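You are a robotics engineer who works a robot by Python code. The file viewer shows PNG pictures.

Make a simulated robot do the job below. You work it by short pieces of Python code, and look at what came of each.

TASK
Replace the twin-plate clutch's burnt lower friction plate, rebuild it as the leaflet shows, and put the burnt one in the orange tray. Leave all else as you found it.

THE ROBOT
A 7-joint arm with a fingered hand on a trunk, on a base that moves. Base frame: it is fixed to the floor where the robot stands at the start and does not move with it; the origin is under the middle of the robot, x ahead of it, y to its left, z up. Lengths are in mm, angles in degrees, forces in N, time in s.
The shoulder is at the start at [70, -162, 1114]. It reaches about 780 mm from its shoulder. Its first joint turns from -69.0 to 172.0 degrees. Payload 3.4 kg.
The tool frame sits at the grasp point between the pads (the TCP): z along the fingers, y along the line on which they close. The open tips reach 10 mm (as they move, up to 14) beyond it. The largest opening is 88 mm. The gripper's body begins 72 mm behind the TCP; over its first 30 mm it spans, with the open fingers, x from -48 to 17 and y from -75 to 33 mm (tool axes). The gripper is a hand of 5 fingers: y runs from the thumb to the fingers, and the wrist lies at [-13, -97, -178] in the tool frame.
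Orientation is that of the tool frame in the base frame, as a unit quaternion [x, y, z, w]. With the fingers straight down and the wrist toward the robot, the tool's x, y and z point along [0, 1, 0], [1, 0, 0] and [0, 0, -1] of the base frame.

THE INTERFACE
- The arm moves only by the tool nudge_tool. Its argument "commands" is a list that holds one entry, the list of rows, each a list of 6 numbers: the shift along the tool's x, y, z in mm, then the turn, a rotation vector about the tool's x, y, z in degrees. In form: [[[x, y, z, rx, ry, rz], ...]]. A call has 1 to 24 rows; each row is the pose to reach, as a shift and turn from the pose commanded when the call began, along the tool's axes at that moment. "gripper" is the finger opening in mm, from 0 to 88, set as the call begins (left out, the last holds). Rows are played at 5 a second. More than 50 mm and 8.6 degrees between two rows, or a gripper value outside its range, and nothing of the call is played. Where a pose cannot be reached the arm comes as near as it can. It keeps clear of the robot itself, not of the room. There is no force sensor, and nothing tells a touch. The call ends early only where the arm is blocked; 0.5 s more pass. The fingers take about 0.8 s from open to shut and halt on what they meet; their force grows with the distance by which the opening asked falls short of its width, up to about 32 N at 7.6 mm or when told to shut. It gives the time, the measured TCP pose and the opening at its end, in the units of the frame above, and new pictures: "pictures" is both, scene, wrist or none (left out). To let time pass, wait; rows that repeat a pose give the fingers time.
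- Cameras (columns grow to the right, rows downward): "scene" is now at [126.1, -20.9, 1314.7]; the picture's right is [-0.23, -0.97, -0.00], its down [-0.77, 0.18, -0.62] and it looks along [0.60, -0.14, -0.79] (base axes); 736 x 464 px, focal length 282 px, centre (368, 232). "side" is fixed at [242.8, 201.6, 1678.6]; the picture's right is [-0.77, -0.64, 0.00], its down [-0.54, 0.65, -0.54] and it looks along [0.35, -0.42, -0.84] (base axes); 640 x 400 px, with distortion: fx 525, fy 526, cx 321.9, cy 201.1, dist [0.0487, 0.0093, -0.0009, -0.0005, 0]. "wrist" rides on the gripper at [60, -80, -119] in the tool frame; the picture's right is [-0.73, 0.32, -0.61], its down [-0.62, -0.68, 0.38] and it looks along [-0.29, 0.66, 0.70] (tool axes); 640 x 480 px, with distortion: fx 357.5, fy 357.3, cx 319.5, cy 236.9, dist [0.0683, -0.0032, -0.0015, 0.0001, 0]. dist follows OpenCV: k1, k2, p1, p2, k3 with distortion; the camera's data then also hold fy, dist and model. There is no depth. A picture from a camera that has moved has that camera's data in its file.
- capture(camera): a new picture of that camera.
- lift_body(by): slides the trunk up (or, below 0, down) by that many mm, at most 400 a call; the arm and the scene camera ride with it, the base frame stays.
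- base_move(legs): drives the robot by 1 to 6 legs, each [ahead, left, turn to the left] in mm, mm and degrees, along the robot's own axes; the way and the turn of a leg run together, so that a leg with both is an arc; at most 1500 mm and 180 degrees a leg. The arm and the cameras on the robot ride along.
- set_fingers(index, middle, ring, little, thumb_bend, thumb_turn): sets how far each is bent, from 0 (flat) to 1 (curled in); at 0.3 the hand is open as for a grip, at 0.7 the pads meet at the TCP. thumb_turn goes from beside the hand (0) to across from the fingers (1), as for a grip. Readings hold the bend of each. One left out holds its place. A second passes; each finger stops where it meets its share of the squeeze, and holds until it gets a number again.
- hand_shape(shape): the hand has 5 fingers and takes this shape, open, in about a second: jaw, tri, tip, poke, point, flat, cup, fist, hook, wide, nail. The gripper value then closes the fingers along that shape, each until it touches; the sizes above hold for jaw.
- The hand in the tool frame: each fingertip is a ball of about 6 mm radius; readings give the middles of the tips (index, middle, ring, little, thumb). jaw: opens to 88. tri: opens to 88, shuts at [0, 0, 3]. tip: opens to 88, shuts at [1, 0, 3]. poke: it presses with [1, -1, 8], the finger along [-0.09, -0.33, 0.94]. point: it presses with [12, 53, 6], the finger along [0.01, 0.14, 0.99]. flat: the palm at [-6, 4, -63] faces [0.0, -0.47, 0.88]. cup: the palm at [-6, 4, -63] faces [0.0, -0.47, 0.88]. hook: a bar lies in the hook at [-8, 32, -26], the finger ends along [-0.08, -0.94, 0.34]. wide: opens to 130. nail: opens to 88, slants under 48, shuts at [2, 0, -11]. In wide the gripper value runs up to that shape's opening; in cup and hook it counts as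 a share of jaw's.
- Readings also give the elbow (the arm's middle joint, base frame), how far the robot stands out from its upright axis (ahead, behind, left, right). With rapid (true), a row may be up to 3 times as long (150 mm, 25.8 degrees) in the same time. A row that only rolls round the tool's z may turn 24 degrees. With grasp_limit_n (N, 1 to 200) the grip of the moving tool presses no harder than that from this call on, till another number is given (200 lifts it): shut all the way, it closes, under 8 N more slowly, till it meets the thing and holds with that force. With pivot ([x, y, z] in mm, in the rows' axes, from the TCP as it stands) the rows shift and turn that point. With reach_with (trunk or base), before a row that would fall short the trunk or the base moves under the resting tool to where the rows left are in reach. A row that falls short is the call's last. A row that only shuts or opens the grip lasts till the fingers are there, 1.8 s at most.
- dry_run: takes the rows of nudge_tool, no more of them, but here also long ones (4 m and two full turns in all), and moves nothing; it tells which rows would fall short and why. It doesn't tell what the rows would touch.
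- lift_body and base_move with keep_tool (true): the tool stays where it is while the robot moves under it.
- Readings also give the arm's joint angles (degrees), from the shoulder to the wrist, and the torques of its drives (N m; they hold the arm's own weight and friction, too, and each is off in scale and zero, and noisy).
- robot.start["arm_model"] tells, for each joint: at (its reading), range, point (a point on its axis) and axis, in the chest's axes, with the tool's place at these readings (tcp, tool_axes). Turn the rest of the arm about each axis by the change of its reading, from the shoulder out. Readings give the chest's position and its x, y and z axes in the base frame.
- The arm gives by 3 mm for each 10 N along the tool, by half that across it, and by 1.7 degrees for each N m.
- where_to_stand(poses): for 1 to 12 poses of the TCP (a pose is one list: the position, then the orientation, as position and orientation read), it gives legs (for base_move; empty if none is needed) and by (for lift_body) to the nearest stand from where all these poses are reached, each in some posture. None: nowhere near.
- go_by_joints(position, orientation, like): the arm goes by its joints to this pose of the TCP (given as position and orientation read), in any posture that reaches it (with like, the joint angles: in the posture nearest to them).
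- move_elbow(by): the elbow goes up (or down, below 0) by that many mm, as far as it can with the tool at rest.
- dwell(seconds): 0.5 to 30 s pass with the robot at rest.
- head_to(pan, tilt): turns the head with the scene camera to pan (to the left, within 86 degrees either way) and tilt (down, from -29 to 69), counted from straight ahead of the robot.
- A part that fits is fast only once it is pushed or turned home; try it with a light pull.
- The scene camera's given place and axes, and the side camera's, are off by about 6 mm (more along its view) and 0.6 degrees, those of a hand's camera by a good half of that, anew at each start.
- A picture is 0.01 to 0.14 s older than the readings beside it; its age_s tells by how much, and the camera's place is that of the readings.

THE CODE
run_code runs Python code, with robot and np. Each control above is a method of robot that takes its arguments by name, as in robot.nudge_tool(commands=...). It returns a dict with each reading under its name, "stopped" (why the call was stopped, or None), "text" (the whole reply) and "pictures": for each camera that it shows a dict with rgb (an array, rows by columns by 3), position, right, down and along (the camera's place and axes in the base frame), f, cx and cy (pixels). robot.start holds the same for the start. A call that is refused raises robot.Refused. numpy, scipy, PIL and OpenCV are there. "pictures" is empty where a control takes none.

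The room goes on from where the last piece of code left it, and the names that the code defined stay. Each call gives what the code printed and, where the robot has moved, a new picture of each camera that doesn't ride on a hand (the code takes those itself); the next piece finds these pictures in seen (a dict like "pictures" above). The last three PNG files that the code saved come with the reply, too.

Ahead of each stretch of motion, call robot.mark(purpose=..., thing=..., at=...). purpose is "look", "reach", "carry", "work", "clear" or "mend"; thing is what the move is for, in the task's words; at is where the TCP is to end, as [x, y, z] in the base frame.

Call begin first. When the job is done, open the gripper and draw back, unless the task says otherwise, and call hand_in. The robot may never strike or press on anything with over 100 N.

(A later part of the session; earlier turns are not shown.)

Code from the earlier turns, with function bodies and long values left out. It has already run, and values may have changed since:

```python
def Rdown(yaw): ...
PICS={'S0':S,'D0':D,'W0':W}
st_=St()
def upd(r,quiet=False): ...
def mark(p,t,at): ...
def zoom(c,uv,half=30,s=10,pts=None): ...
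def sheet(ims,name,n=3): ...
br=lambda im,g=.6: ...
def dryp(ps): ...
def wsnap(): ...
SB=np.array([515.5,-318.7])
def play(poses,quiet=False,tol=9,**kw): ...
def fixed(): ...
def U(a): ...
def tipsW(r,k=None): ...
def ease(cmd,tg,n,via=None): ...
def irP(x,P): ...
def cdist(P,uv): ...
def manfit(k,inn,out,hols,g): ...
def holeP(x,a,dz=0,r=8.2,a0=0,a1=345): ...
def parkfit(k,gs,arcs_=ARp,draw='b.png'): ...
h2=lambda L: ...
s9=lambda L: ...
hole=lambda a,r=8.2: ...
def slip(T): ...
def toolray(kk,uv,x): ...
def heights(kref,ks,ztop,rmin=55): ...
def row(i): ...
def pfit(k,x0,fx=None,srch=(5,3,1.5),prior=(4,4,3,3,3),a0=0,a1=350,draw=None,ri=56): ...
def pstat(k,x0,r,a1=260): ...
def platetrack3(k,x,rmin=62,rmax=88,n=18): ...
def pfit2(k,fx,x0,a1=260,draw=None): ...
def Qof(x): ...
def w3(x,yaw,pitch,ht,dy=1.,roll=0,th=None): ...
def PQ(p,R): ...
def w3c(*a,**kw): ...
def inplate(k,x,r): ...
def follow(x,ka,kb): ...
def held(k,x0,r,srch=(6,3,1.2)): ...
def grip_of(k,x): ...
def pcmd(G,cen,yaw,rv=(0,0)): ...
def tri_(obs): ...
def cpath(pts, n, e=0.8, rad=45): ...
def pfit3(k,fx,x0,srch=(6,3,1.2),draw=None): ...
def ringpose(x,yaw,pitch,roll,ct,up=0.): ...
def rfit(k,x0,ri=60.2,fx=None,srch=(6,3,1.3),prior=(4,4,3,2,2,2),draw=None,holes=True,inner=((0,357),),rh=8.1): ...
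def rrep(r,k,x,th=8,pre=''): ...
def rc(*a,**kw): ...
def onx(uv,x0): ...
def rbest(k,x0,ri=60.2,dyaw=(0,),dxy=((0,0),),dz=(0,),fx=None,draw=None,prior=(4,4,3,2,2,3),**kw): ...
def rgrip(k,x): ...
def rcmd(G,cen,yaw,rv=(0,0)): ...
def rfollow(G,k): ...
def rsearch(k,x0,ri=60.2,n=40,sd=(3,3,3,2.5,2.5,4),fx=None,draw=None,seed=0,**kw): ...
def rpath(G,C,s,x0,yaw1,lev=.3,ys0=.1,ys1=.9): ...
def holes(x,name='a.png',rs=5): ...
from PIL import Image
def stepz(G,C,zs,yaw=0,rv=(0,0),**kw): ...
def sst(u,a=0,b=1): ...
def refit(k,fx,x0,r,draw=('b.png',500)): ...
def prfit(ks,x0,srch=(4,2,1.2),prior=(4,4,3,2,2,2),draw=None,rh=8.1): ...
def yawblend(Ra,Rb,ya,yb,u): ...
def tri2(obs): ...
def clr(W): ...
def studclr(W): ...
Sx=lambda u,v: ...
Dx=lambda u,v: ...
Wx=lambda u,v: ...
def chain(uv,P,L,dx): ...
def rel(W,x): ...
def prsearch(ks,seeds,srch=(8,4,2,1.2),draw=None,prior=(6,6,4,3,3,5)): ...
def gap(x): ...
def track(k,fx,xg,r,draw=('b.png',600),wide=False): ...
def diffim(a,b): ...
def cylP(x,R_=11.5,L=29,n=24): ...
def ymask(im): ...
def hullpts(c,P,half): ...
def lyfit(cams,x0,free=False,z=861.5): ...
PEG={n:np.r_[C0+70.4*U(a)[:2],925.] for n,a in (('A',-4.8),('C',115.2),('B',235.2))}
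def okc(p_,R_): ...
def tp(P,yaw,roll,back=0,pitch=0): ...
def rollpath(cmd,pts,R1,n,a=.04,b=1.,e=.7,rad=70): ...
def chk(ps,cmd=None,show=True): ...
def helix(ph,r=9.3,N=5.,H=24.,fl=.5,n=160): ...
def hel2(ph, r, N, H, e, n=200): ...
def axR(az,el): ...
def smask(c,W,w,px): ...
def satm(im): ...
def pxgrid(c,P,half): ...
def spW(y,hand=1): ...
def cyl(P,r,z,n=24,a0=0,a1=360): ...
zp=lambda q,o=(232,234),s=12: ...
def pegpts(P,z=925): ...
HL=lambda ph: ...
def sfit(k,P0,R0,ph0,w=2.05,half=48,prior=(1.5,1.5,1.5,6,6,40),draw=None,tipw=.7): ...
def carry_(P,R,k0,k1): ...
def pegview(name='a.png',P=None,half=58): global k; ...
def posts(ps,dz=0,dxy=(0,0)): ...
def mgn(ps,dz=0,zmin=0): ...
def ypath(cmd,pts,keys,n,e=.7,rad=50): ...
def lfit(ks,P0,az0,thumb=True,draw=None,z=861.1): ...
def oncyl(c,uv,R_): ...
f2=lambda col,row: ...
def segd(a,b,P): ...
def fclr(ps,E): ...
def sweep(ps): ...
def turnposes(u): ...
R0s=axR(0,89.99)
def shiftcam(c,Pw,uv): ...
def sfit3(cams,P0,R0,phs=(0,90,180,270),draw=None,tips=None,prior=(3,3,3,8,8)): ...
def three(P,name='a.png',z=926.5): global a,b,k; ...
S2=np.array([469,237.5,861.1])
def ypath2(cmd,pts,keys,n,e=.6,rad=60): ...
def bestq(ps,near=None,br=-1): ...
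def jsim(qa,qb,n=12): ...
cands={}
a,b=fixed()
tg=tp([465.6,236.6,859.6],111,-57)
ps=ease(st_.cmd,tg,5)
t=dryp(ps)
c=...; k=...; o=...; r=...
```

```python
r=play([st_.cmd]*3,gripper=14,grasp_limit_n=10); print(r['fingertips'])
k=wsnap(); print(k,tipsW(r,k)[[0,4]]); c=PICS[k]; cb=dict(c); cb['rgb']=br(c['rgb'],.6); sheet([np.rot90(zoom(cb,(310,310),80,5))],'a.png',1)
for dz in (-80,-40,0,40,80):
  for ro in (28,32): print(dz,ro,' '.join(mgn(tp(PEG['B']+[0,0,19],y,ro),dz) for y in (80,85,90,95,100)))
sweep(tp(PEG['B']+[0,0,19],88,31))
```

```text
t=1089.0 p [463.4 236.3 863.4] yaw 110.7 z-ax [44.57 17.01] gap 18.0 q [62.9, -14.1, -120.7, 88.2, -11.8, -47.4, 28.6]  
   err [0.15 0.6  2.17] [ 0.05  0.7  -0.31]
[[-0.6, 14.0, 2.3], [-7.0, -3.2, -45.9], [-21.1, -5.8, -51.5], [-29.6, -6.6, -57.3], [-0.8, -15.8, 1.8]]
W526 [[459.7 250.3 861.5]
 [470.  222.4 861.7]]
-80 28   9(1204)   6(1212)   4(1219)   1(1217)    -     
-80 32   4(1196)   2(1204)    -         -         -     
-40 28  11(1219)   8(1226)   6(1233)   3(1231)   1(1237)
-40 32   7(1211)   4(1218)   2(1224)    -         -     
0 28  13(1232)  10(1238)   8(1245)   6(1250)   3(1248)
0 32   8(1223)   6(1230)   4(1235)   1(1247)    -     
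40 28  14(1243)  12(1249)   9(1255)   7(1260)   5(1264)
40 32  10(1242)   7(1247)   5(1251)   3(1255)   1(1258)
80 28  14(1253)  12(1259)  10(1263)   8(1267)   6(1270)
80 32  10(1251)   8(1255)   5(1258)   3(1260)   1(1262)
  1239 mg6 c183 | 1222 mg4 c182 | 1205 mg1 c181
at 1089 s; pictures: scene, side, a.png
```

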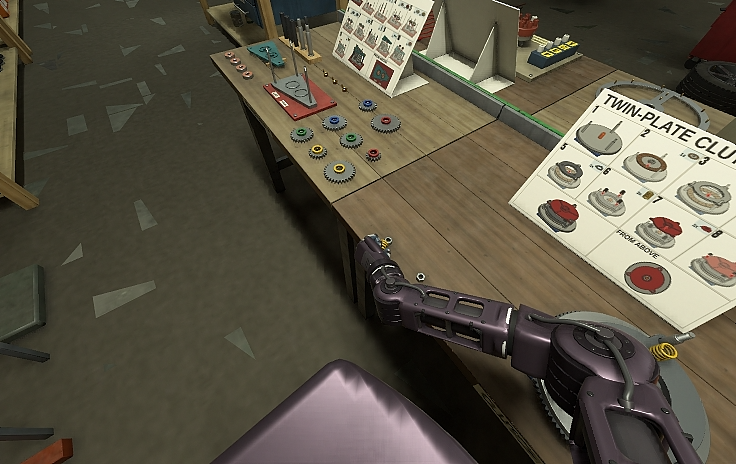

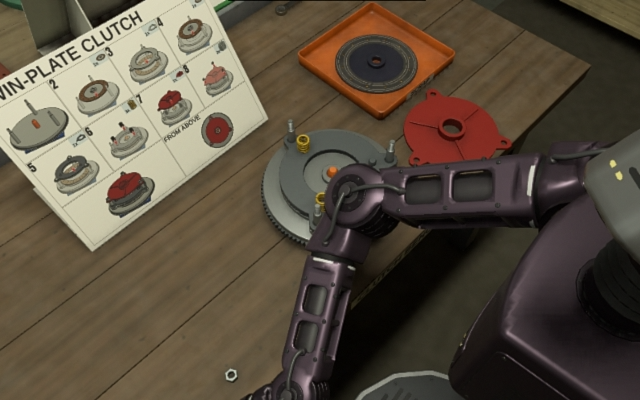

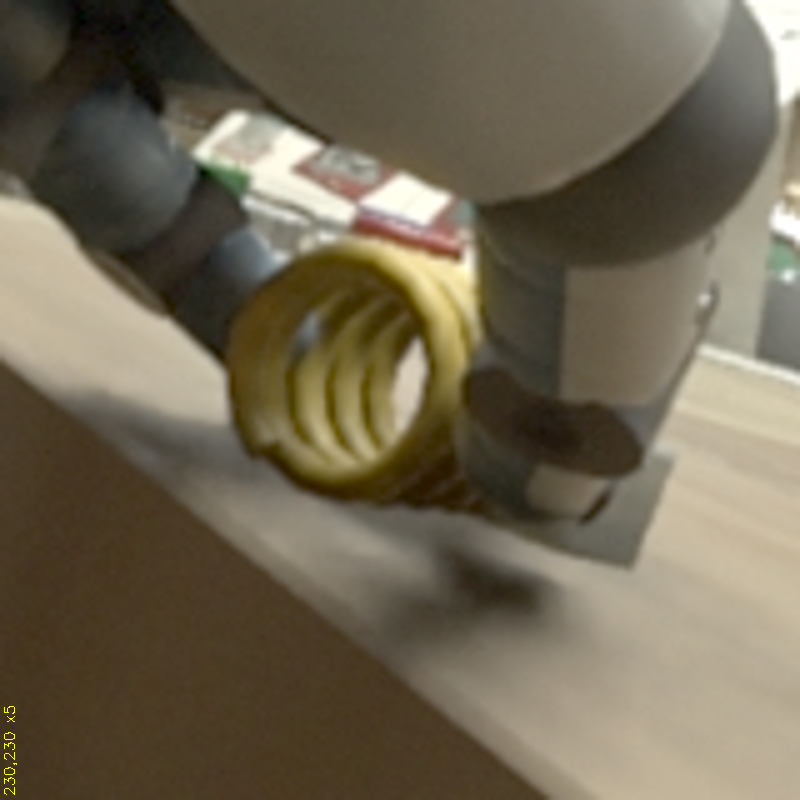

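```python
p0=st_.cmd[0]; tg=tp(PEG['B']+[0,0,40],85,31)
cands={}
for name,keys in (('a',[(.3,105,-35),(.6,90,0)]),('b',[(.3,100,-35),(.6,70,5)]),('c',[(.3,115,-35,-10),(.6,100,0,-8)])):
    ps=ypath2(st_.cmd,[p0+[-4,-12,90],[565,-40,1010],[570,-200,1012],tg[0]+[3,4,35],tg[0]],[(0,111,-57),(.04,111,-57)]+keys+[(.9,85,31),(1,85,31)],36,e=.6)
    print(name,chk(ps,show=False),dryp(ps[:1]+ps[2::2]+ps[-1:]).split('fingertips')[0][:170]); cands[name]=ps
```

```text
a [21.3  4.2] every row is in reach

b [22.8  5.1] every row is in reach

c [22.   4.2] every row is in reach
at 1089 s; pictures: scene, side
```

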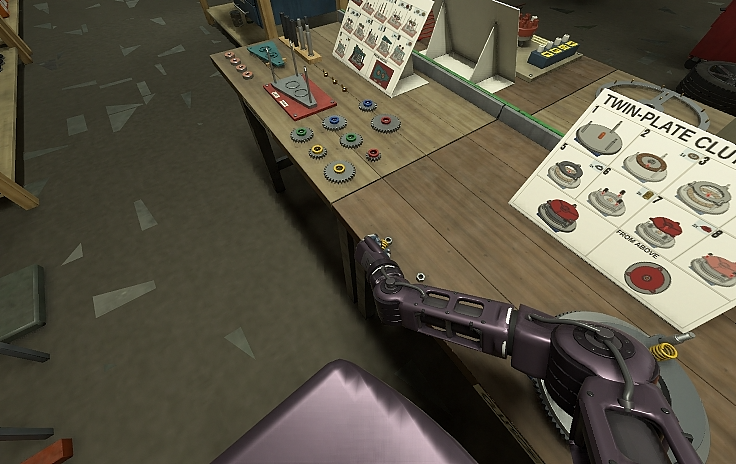

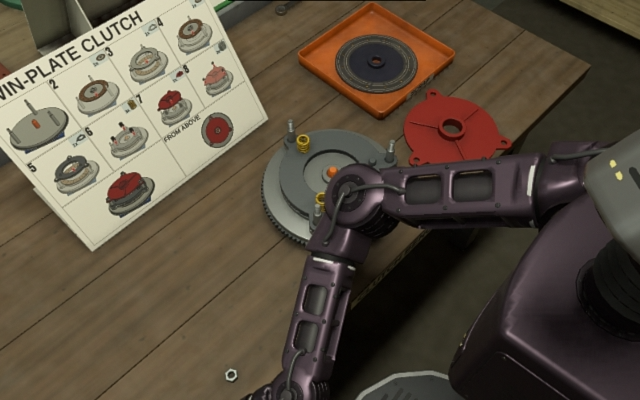

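```python
ps=ypath2(st_.cmd,[p0+[-8,-12,90],[565,-40,1012],[570,-200,1014],tg[0]+[3,4,35],tg[0]],[(0,111,-57),(.04,111,-57),(.3,105,-35),(.6,90,0),(.9,85,31),(1,85,31)],30,e=.65)
print(chk(ps))
mark('carry','third spring',tg[0]); r=play(ps[:6]); k=wsnap(); print(k,r['fingertips'])
sheet([np.rot90(br(zoom(PICS[kk],(310,310),80,4),.55)) for kk in ('W526',k)],'a.png',2); psB=ps; print(dryp(ps[6:]))
```

```text
[462. 234. 873.] 12 0.0 cam [367. 112. 887.] stud 350 zmin 872
[461. 232. 888.] 15 0.0 cam [366. 110. 903.] stud 348 zmin 887
[460. 229. 906.] 18 0.5 cam [364. 107. 922.] stud 345 zmin 905
[460. 222. 925.] 20 1.5 cam [364. 101. 944.] stud 338 zmin 924
[463. 211. 941.] 20 2.4 cam [367.  91. 966.] stud 327 zmin 940
[468. 195. 954.] 21 3.1 cam [372.  77. 985.] stud 310 zmin 953
[475. 177. 962.] 21 3.6 cam [ 379.   61. 1001.] stud 291 zmin 961
[483. 157. 967.] 22 3.9 cam [ 388.   44. 1014.] stud 271 zmin 965
[492. 136. 971.] 23 4.2 cam [ 397.   26. 1027.] stud 249 zmin 970
[501. 114. 977.] 25 4.2 cam [ 409.    7. 1041.] stud 225 zmin 975
[511.  91. 982.] 25 4.4 cam [ 420.  -13. 1054.] stud 201 zmin 980
[520.  68. 987.] 25 4.8 cam [ 431.  -31. 1068.] stud 178 zmin 985
[529.  46. 992.] 24 5.0 cam [ 443.  -48. 1081.] stud 156 zmin 990
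[538.  24. 997.] 24 5.2 cam [ 456.  -66. 1094.] stud 135 zmin 995
[ 547.    2. 1002.] 25 5.2 cam [ 470.  -84. 1106.] stud 115 zmin 1000
[ 555.  -21. 1006.] 25 5.1 cam [ 483. -104. 1116.] stud 95 zmin 1004
[ 561.  -46. 1010.] 26 5.0 cam [ 496. -127. 1125.] stud 75 zmin 1007
[ 565.  -72. 1012.] 26 4.7 cam [ 508. -152. 1132.] stud 57 zmin 1009
[ 567.  -96. 1013.] 24 4.8 cam [ 519. -175. 1138.] stud 44 zmin 1010
[ 567. -119. 1013.] 23 4.9 cam [ 529. -198. 1141.] stud 38 zmin 1011
[ 568. -141. 1013.] 22 4.7 cam [ 539. -220. 1144.] stud 40 zmin 1011
[ 569. -162. 1013.] 22 4.4 cam [ 549. -241. 1146.] stud 41 zmin 1011
[ 567. -184. 1013.] 22 4.0 cam [ 556. -263. 1146.] stud 48 zmin 1011
[ 564. -206. 1012.] 22 3.3 cam [ 560. -286. 1145.] stud 60 zmin 1010
[ 559. -228. 1010.] 23 2.4 cam [ 559. -309. 1143.] stud 75 zmin 1008
[ 551. -250. 1007.] 24 1.0 cam [ 554. -331. 1140.] stud 57 zmin 1005
[ 544. -270. 1003.] 22 0.0 cam [ 547. -351. 1136.] stud 37 zmin 1001
[ 538. -284.  993.] 18 0.0 cam [ 541. -365. 1126.] stud 19 zmin 991
[ 535. -291.  979.] 15 0.0 cam [ 538. -371. 1112.] stud 9 zmin 977
[ 534. -293.  968.] 12 0.0 cam [ 537. -373. 1100.] stud 7 zmin 965
[26.2  5.2]
t=1090.8 p [469.  194.4 954.8] yaw 109.4 z-ax [40.92 14.65] gap 18.0 q [63.1, -2.3, -99.1, 108.9, 11.9, -56.7, 1.5]  
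   err [ 1.2  -0.62  1.08] [0.19 0.47 0.25]
W527 [[-0.6, 14.0, 2.3], [-6.8, -1.9, -48.7], [-20.8, -4.3, -55.0], [-31.9, -4.2, -59.6], [-0.8, -15.8, 1.8]]
every row is in reach
fingertips at the last pose, as now bent (base frame): [[534.0, -279.0, 965.0], [566.0, -298.0, 1006.0], [581.0, -302.0, 1004.0], [591.0, -303.0, 1002.0], [532.0, -309.0, 966.0]]
at 1091 s; pictures: scene, side, a.png
```

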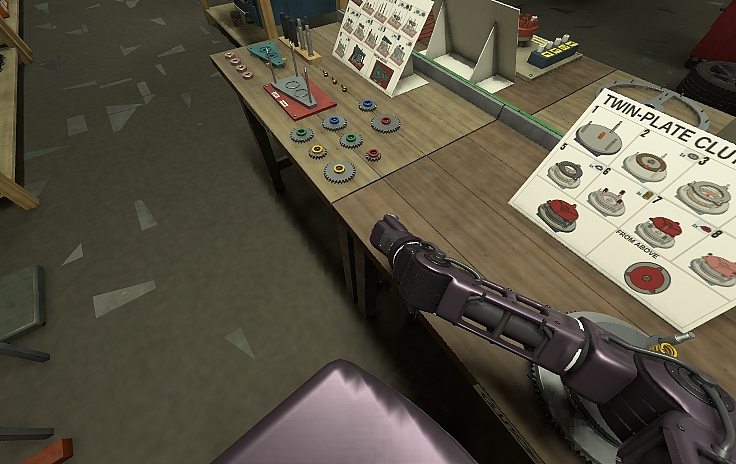

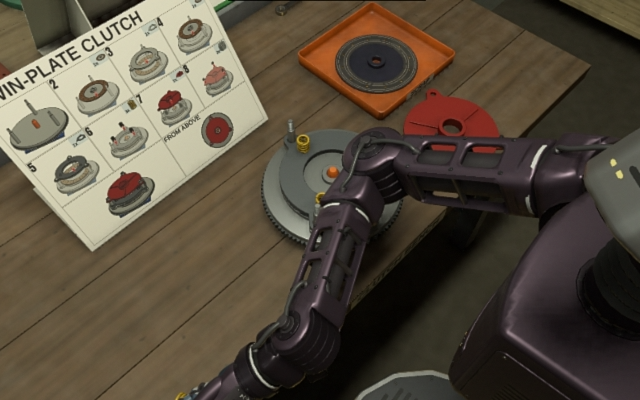

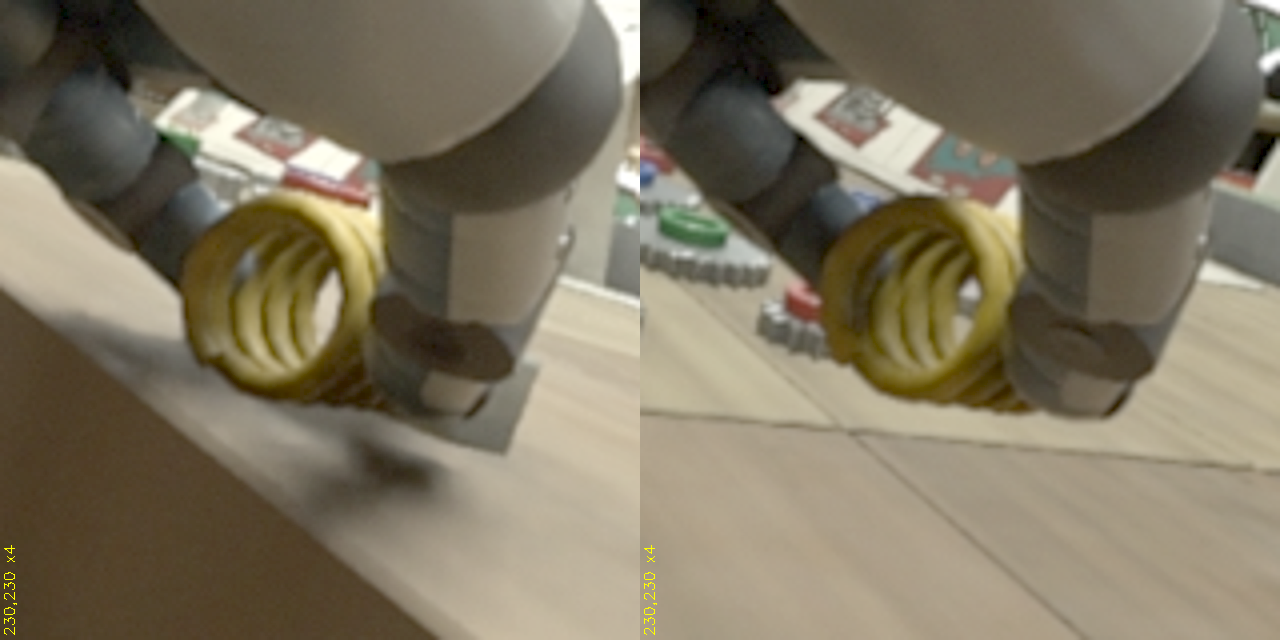

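```python
ps=psB[6:]; ps=ps[:-3]+[(p_+[1.5,1.5,0],R_) for p_,R_ in ps[-3:]]
r=play(ps); print(r['fingertips'],r['elbow'])
three(PEG['B']); Image.fromarray(br(PICS[k]['rgb'],.7)).resize((1280,960),Image.BICUBIC).save('c.png')
```

```text
t=1096.7 p [ 537.3 -292.7  967.7] yaw 85.2 z-ax [-29.8    2.67] gap 17.9 q [90.8, 52.0, -115.7, 75.3, 144.8, -79.4, -67.9]  
   err [ 1.59 -1.69  0.13] [0.23 0.46 0.19]
[[-0.6, 14.0, 2.3], [-6.8, -1.9, -48.7], [-20.9, -4.4, -54.9], [-31.9, -4.2, -59.6], [-0.8, -15.8, 1.8]] [395.8, -459.4, 1216.4]
W528 S190 D190 [ 537.45 -293.55  966.5 ]
at 1097 s; pictures: scene, side, a.png, c.png
```

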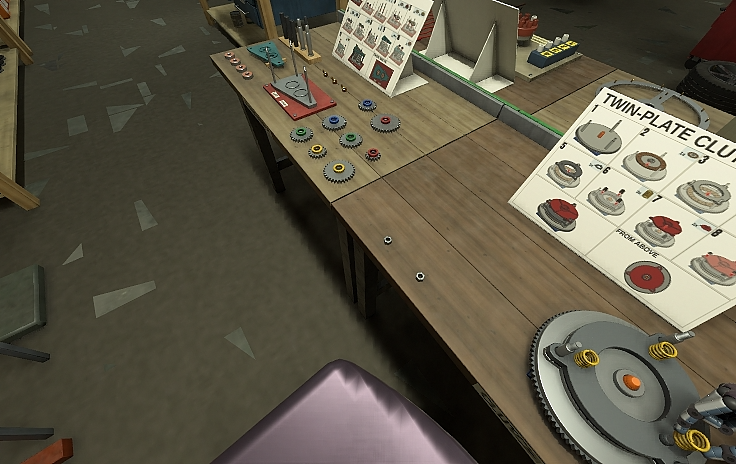

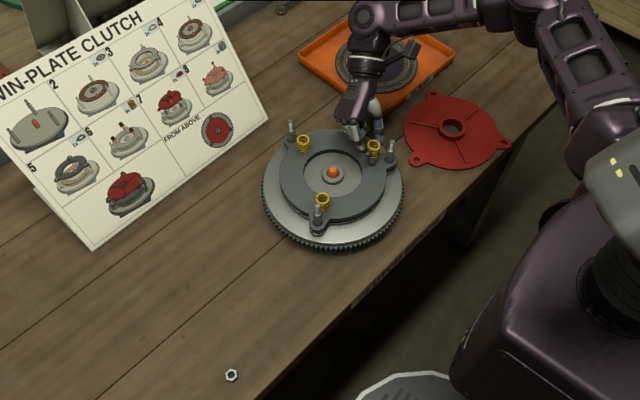

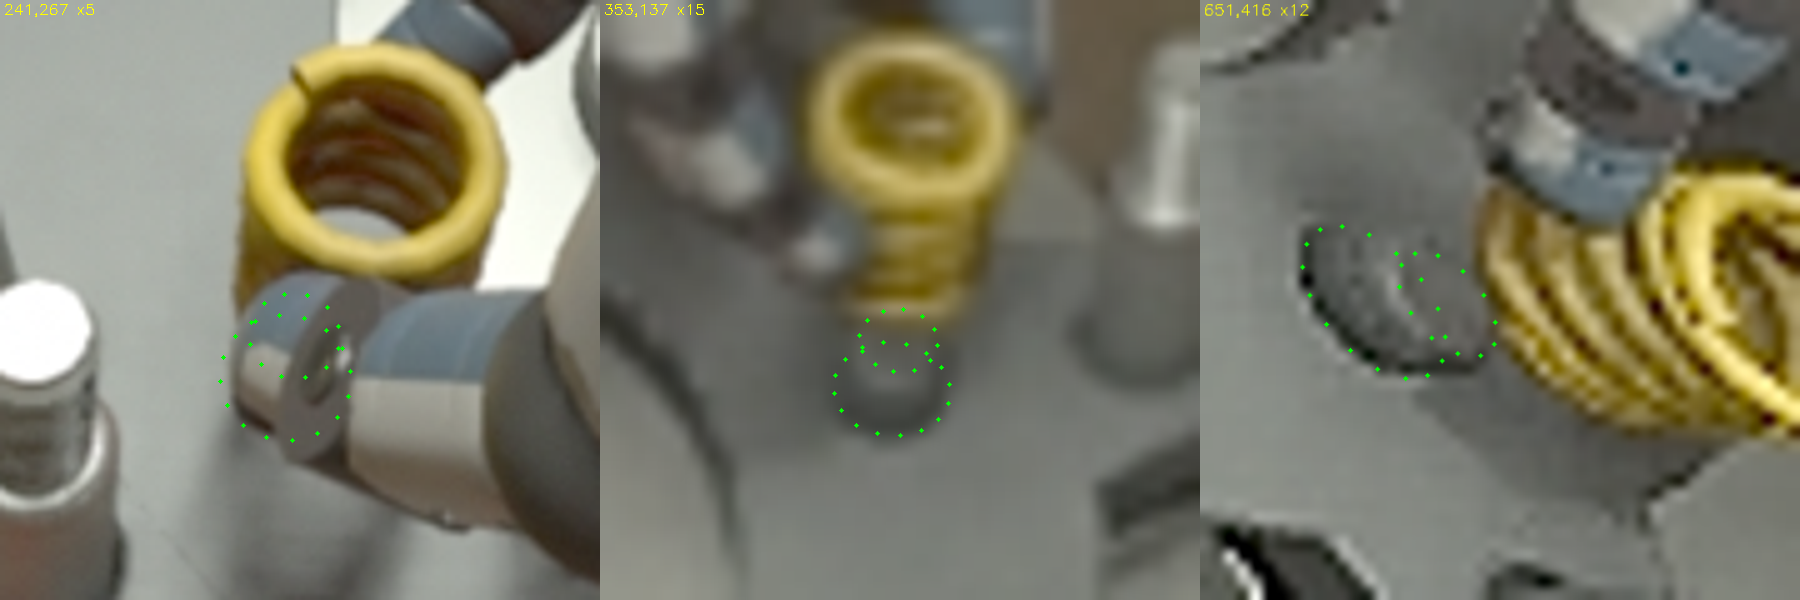

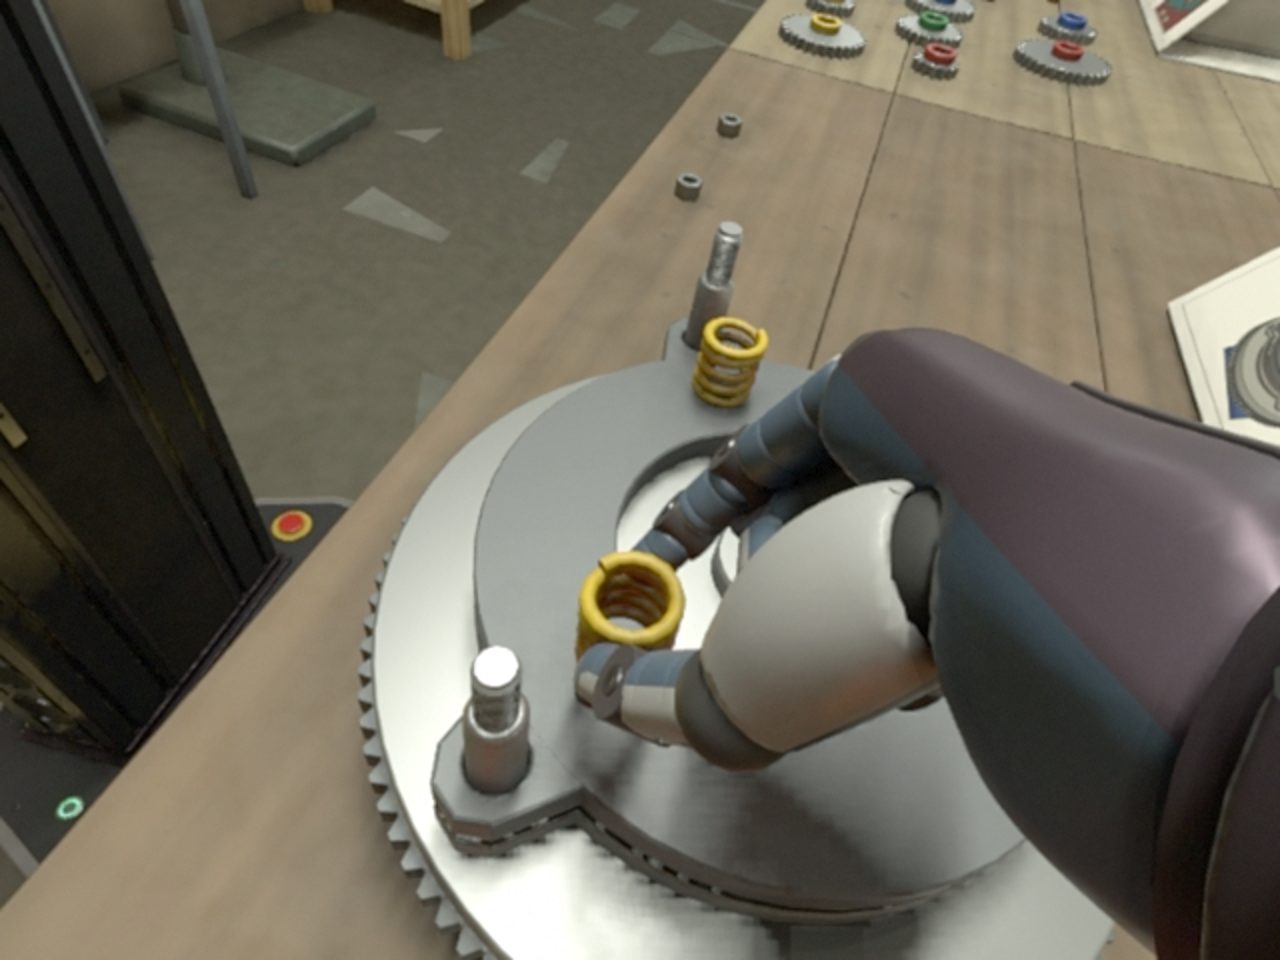

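```python
SBt=np.array([*SB[:2],975.5])
cw=shiftcam(PICS[k],SBt,np.array([497,668])/2-.25); print(cw['position']-PICS[k]['position'])
x,info=prfit([k],np.array([574.3,-231.8,925.5,0,0,0.3]),srch=(6,3,1.5),prior=(4,4,3,.4,.4,1.)); print(x,info)
peg=irP(x,np.array([[*(73.5*U(235.2)[:2]),0]]))[0]; print('peg by wrist',peg,'nominal',PEG['B'])
o3=sfit3([(k,PICS[k]),(b,PICS[b]),(a,PICS[a])],np.array([536.,-293,962]),R0s,draw='a.png')
o3=sfit3([(k,cw),(b,PICS[b]),(a,PICS[a])],np.array([536.,-293,962]),R0s)
o3=sfit3([(b,PICS[b]),(a,PICS[a])],np.array([536.,-293,962]),R0s)
```

```text
[-0.39 -0.5  -0.15]
[ 574.93 -230.58  923.88    0.71    0.44   -0.06] 0 0 31:0.16 14:0.43 0 19:0.38 17:0.31
peg by wrist [ 532.92 -290.89  923.45] nominal [ 532.67 -292.37  925.  ]
centre [ 536.6 -294.3  961.3] axis [-1.2  3.1] bottom [ 536.9 -295.1  947.8] ph 273 cost 118
centre [ 536.5 -294.5  961.1] axis [-2.7  2.8] bottom [ 537.1 -295.2  947.6] ph 275 cost 113
centre [ 535.1 -293.7  962.5] axis [-3.2  1.2] bottom [ 535.9 -294.   949.1] ph 272 cost 58
at 1097 s; pictures: a.png
```

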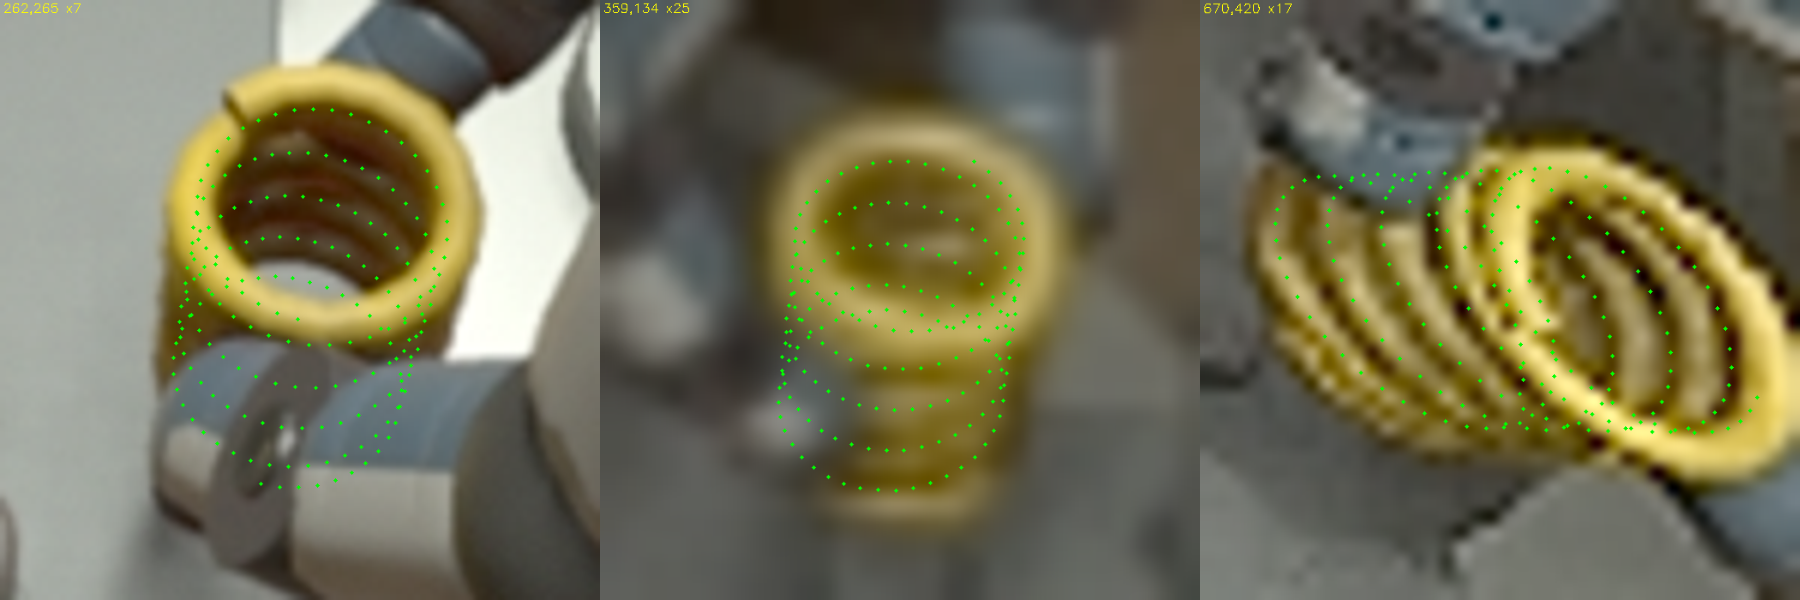

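```python
p,R=st_.cmd
ps=ease(st_.cmd,(p+[-3.3,2.0,-11],R),4); t=dryp(ps+[(p+[-3.3,2,-23],R)]); print(t)
if t.startswith('every'):
    r=play(ps); three(PEG['B'])
    o3=sfit3([(b,PICS[b]),(a,PICS[a])],np.array([533.,-292,951]),R0s,phs=(273,))
```

```text
every row is in reach
fingertips at the last pose, as now bent (base frame): [[532.0, -275.0, 942.0], [564.0, -294.0, 983.0], [579.0, -297.0, 981.0], [589.0, -299.0, 979.0], [530.0, -305.0, 943.0]]
t=1097.8 p [ 533.1 -289.4  956.7] yaw 85.2 z-ax [-29.8    2.67] gap 17.9 q [89.2, 52.0, -115.6, 75.8, 144.3, -77.9, -68.4]  
   err [ 0.69 -0.39  0.13] [0.23 0.46 0.19]
W529 S191 D191 [ 532.45 -290.75  954.55]
centre [ 531.4 -292.2  949.8] axis [-1.5  2.2] bottom [ 531.7 -292.7  936.3] ph 276 cost 55
at 1098 s; pictures: scene, side, a.png
```

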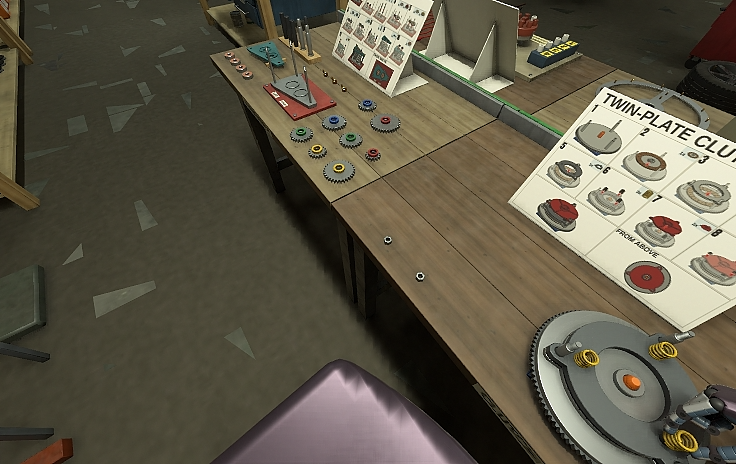

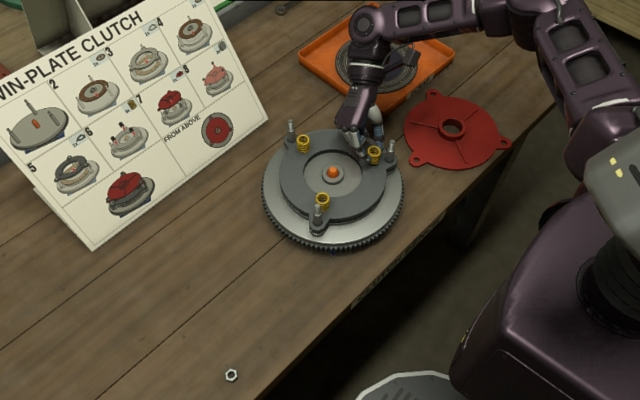

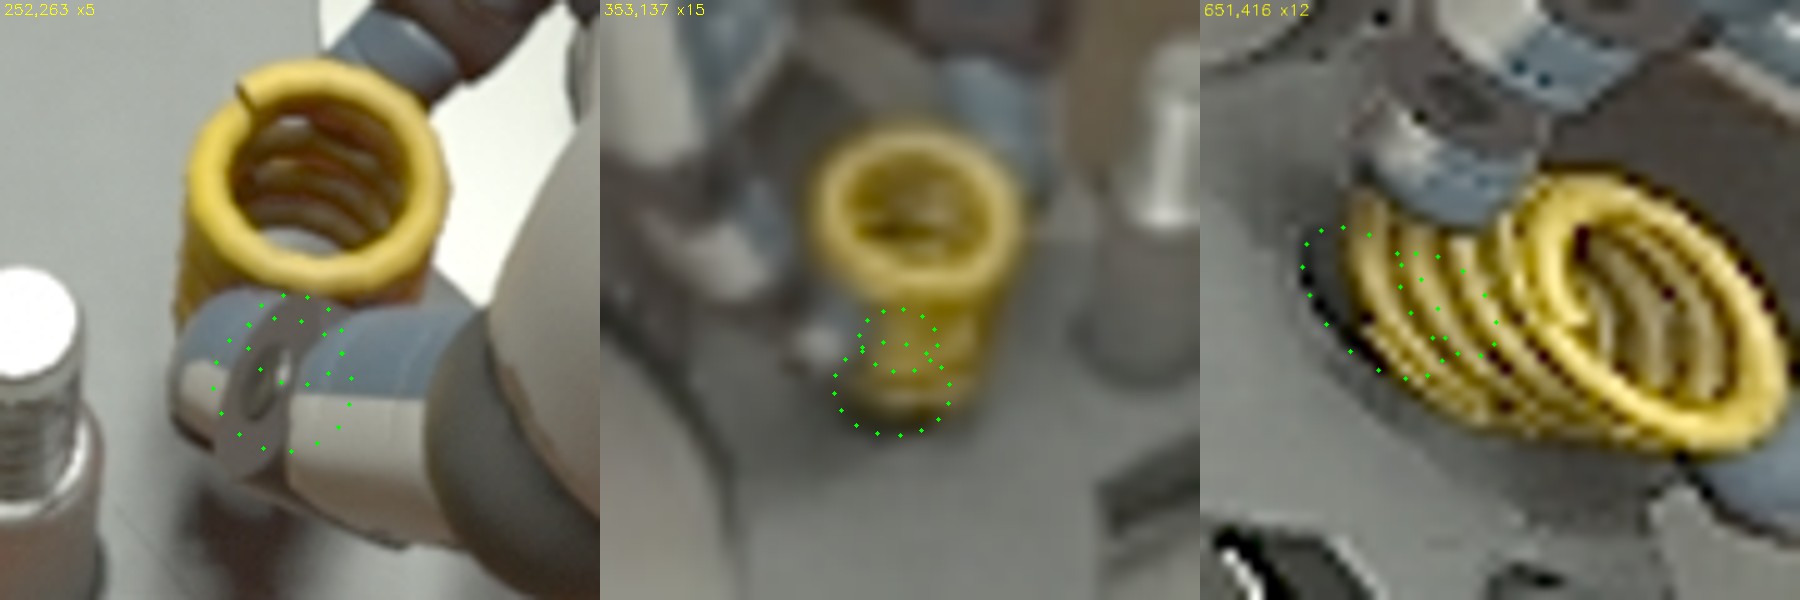

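```python
p,R=st_.cmd
r=play([(p+[.9,.4,-dz],R) for dz in (2.5,5.5,8.3,10)]); print(r['fingertips'])
three(PEG['B'])
o3=sfit3([(b,PICS[b]),(a,PICS[a])],np.array([533.,-292,941]),R0s,phs=(273,))
```

```text
t=1098.9 p [ 533.8 -288.9  946.9] yaw 85.2 z-ax [-29.8    2.67] gap 17.9 q [87.7, 51.4, -115.3, 74.8, 144.2, -77.4, -69.3]  
   err [ 0.49 -0.29  0.33] [0.23 0.46 0.19]
[[-0.6, 14.0, 2.3], [-6.8, -1.9, -48.7], [-20.9, -4.4, -54.9], [-31.9, -4.2, -59.6], [-0.8, -15.8, 1.8]]
W530 S192 D192 [ 533.   -288.85  945.1 ]
centre [ 531.  -291.1  941.1] axis [-3.1 -0. ] bottom [ 531.7 -291.1  927.6] ph 279 cost 54
at 1099 s; pictures: scene, side, a.png
```

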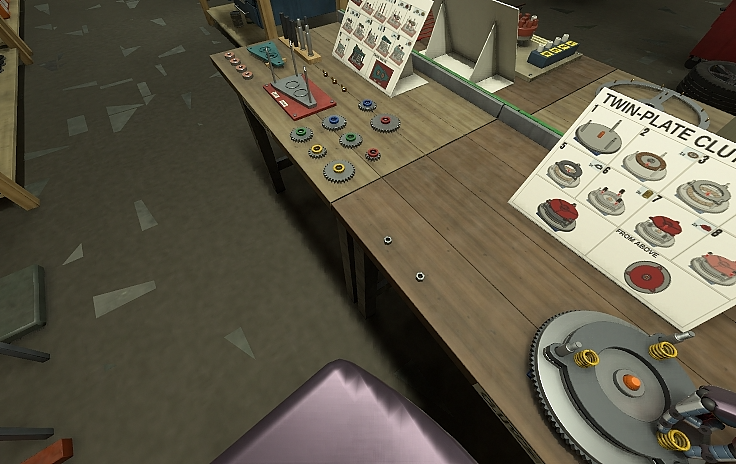

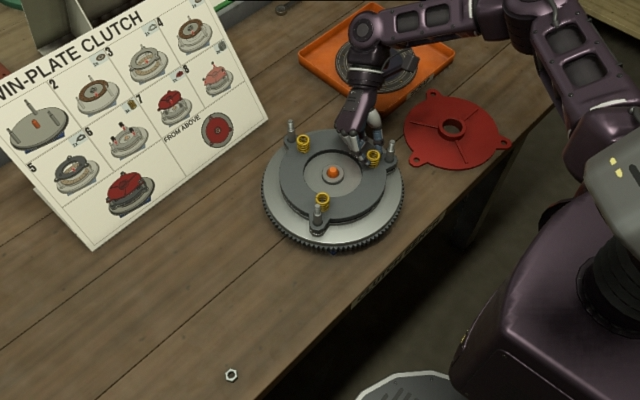

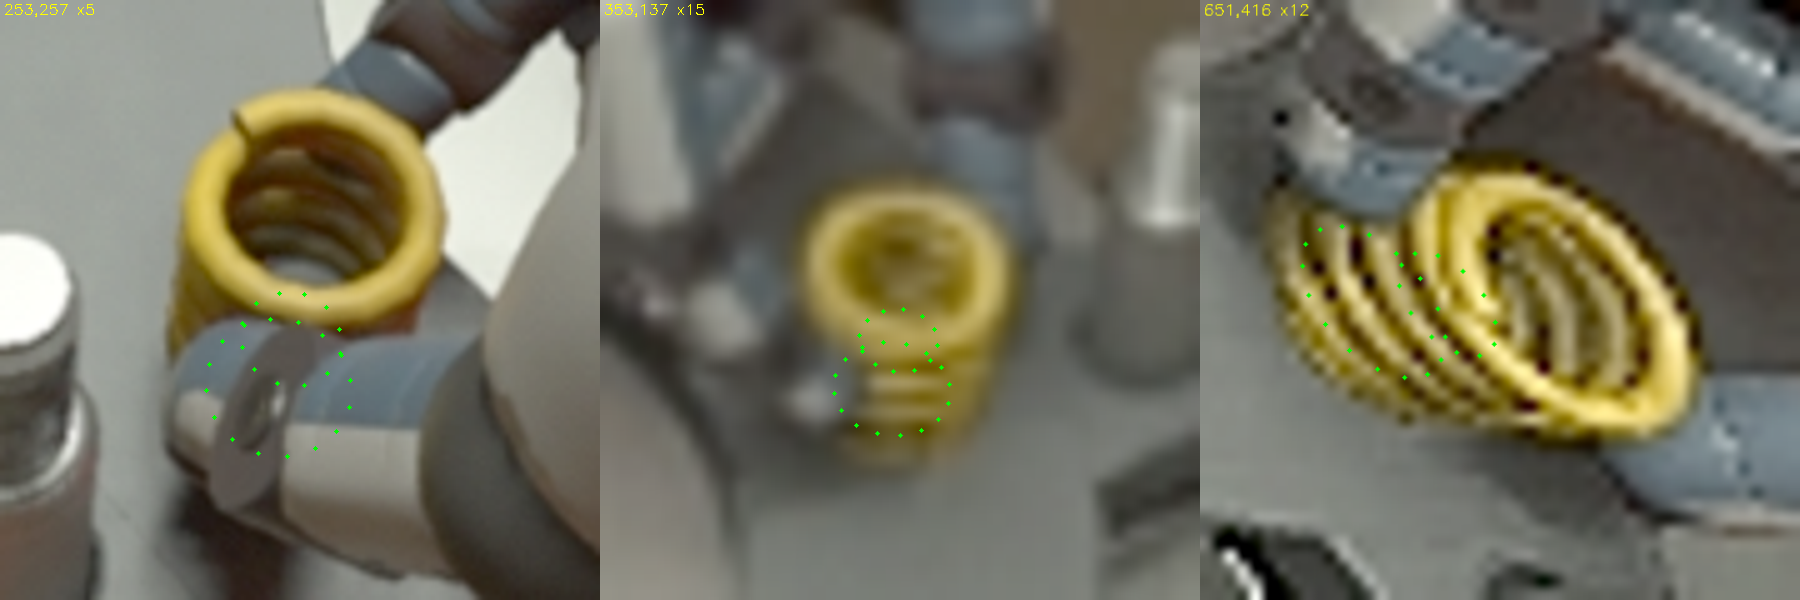

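```python
p,R=st_.cmd
mark('clear','third spring',p+[0,0,55])
r=play([(p+[.3,0,-1.2],R)]*2,gripper=31); print(tipsW(r)[[0,4]])
three(PEG['B'])
p0=st_.cmd[0]; COV=np.array([485,-501.5,870.]); tg=(COV+[0,0,55],Rdown(-5))
ps=ypath2(st_.cmd,[p0+[3,2,62],[520,-420,1012],tg[0]+[0,0,30],tg[0]],[(0,85,31),(.17,85,31),(.55,38,14),(.95,-5,0),(1,-5,0)],20,e=.5,rad=50)
print(chk(ps)); print(dryp(ps))
```

```text
t=1099.8 p [ 534.7 -289.   944.6] yaw 85.1 z-ax [-29.7   2.7] gap 29.5 q [87.5, 51.3, -115.2, 74.4, 144.2, -77.4, -69.5]  
   err [ 1.09 -0.39 -0.77] [0.2  0.35 0.07]
[[ 535.1 -267.8  940.7]
 [ 531.5 -312.5  942.8]]
W531 S193 D193 [ 532.95 -291.35  943.6 ]
[ 534. -288.  964.] 19 0.0 cam [ 537. -369. 1097.] stud 4 zmin 960
[ 535. -294.  987.] 23 0.0 cam [ 538. -374. 1120.] stud 6 zmin 983
[ 533. -311. 1004.] 24 1.6 cam [ 533. -391. 1137.] stud 21 zmin 1000
[ 532. -326. 1008.] 16 4.7 cam [ 521. -405. 1141.] stud 24 zmin 1004
[ 530. -339. 1009.] 13 5.6 cam [ 508. -416. 1142.] stud 22 zmin 1005
[ 529. -351. 1010.] 12 6.1 cam [ 495. -423. 1143.] stud 25 zmin 1006
[ 527. -362. 1010.] 12 6.5 cam [ 481. -428. 1143.] stud 31 zmin 1006
[ 526. -374. 1010.] 12 6.8 cam [ 468. -431. 1143.] stud 40 zmin 1006
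[ 524. -386. 1010.] 12 6.9 cam [ 456. -433. 1142.] stud 50 zmin 1006
[ 522. -399. 1009.] 13 7.0 cam [ 445. -434. 1139.] stud 62 zmin 1005
[ 518. -414. 1006.] 16 6.8 cam [ 435. -436. 1135.] stud 76 zmin 1001
[ 514. -428. 1001.] 15 6.8 cam [ 427. -437. 1130.] stud 90 zmin 997
[ 510. -440.  996.] 14 6.7 cam [ 421. -435. 1123.] stud 102 zmin 992
[ 506. -451.  990.] 13 6.4 cam [ 417. -432. 1115.] stud 114 zmin 986
[ 502. -461.  983.] 13 6.1 cam [ 414. -429. 1107.] stud 126 zmin 979
[ 498. -471.  976.] 13 5.6 cam [ 413. -427. 1099.] stud 138 zmin 972
[ 494. -481.  969.] 13 5.0 cam [ 412. -427. 1090.] stud 150 zmin 965
[ 489. -491.  960.] 15 4.1 cam [ 412. -429. 1079.] stud 161 zmin 956
[ 486. -499.  944.] 18 2.5 cam [ 411. -433. 1063.] stud 171 zmin 940
[ 485. -502.  925.] 19 0.1 cam [ 411. -435. 1044.] stud 173 zmin 921
[23.9  7. ]
every row is in reach
fingertips at the last pose, as now bent (base frame): [[506.0, -504.0, 921.0], [483.0, -509.0, 970.0], [478.0, -522.0, 977.0], [477.0, -532.0, 982.0], [462.0, -500.0, 923.0]]
at 1100 s; pictures: scene, side, a.png
```

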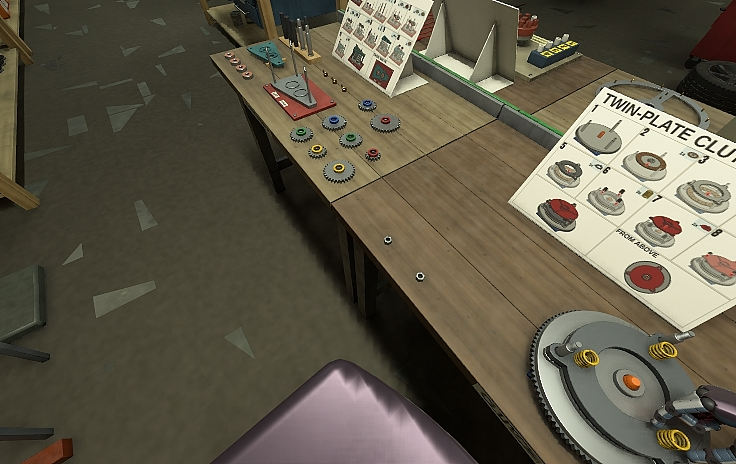

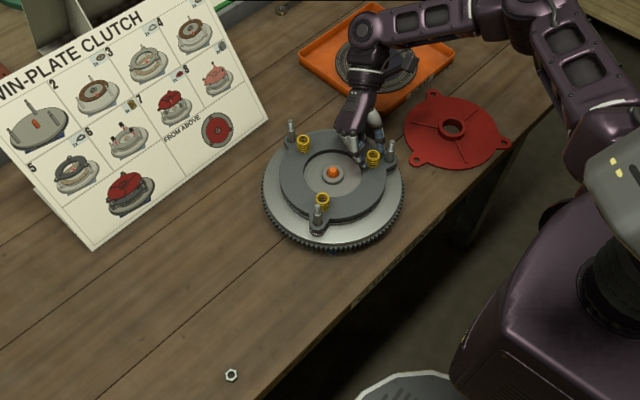

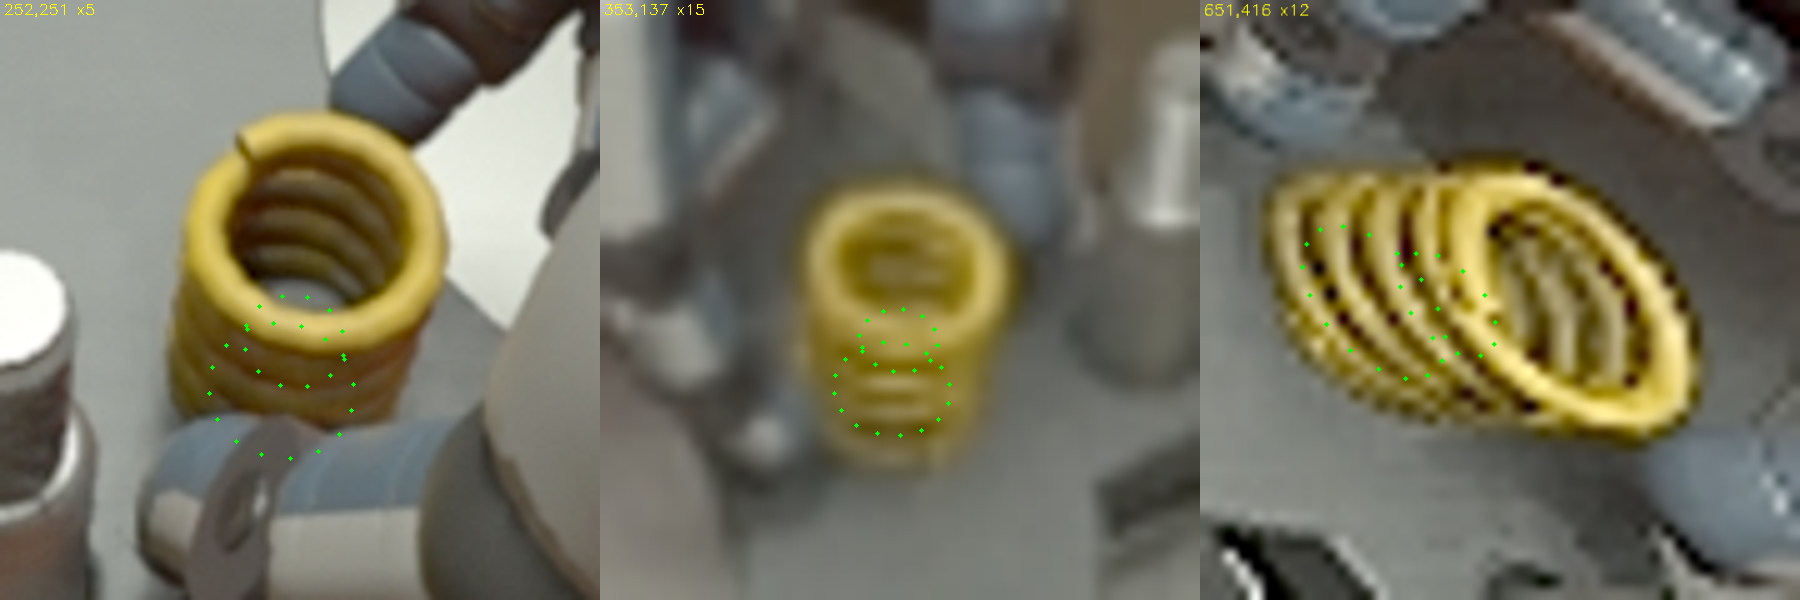

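```python
ps=ypath2(st_.cmd,[p0+[20,1,62],[530,-420,1012],tg[0]+[0,0,30],tg[0]],[(0,85,31),(.17,85,31),(.55,38,14),(.95,-5,0),(1,-5,0)],19,e=.55,rad=45)
print(chk(ps)); t=dryp(ps); print(t)
if t.startswith('every'):
    r=play(ps[:2]); mark('reach','cover',tg[0]); r=play(ps[2:],grasp_limit_n=200)
    r=upd(robot.hand_shape(shape='tri')); print(r['fingertips'])
    k=wsnap(); a,b=fixed(); Image.fromarray(br(PICS[k]['rgb'],.8)).resize((1280,960),Image.BICUBIC).save('c.png'); print(k,a,b)
```

```text
[ 539. -288.  963.] 19 0.0 cam [ 542. -369. 1096.] stud 9 zmin 959
[ 546. -292.  986.] 24 0.0 cam [ 549. -372. 1119.] stud 16 zmin 982
[ 548. -309. 1004.] 25 1.7 cam [ 548. -390. 1137.] stud 29 zmin 1000
[ 547. -326. 1008.] 17 5.1 cam [ 535. -405. 1142.] stud 34 zmin 1004
[ 544. -339. 1009.] 14 6.0 cam [ 521. -416. 1142.] stud 32 zmin 1005
[ 542. -352. 1010.] 13 6.7 cam [ 505. -424. 1143.] stud 34 zmin 1006
[ 540. -365. 1010.] 13 7.1 cam [ 490. -429. 1143.] stud 40 zmin 1006
[ 537. -378. 1010.] 13 7.4 cam [ 476. -432. 1143.] stud 49 zmin 1006
[ 535. -392. 1010.] 14 7.5 cam [ 463. -434. 1141.] stud 60 zmin 1006
[ 531. -407. 1008.] 16 7.4 cam [ 450. -435. 1138.] stud 73 zmin 1004
[ 525. -423. 1004.] 17 7.3 cam [ 439. -437. 1133.] stud 87 zmin 1000
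[ 520. -437.  998.] 16 7.2 cam [ 431. -436. 1126.] stud 100 zmin 994
[ 514. -449.  992.] 15 7.0 cam [ 424. -433. 1118.] stud 112 zmin 988
[ 508. -459.  985.] 14 6.6 cam [ 420. -429. 1109.] stud 124 zmin 980
[ 503. -470.  977.] 14 6.1 cam [ 417. -427. 1100.] stud 136 zmin 973
[ 497. -480.  970.] 14 5.3 cam [ 415. -427. 1091.] stud 149 zmin 966
[ 491. -491.  960.] 16 4.3 cam [ 413. -429. 1080.] stud 161 zmin 956
[ 486. -500.  944.] 19 2.5 cam [ 412. -433. 1063.] stud 171 zmin 939
[ 485. -502.  925.] 19 0.1 cam [ 411. -435. 1044.] stud 173 zmin 921
[25.2  7.5]
every row is in reach
fingertips at the last pose, as now bent (base frame): [[506.0, -504.0, 921.0], [483.0, -509.0, 970.0], [478.0, -522.0, 977.0], [477.0, -532.0, 982.0], [462.0, -500.0, 923.0]]
t=1100.7 p [ 546.7 -291.9  987. ] yaw 85.1 z-ax [-29.61   2.7 ] gap 31.1 q [93.6, 50.3, -118.4, 72.8, 147.3, -80.9, -68.8]  
   err [ 0.67 -0.1   0.87] [0.19 0.24 0.07]
t=1105.4 p [ 485.8 -503.7  925.1] yaw -4.8 z-ax [-0.55  0.43] gap 31.1 q [100.4, 102.2, -124.0, 113.3, 59.2, -35.7, 30.9]  
   err [ 0.8 -2.2  0.1] [0.43 0.55 0.22]
t=1106.3 p [ 485.9 -503.8  924.9] yaw -4.8 z-ax [-0.55  0.43] gap 81.6 q [100.4, 102.1, -124.0, 113.2, 59.3, -35.7, 30.9]  
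[[7.3, 49.0, 2.0], [-7.0, 47.3, 4.3], [-21.7, -5.9, -47.1], [-30.0, -6.9, -51.2], [0.2, -49.2, 1.5]]
W532 S194 D194
at 1107 s; pictures: scene, side, c.png
```

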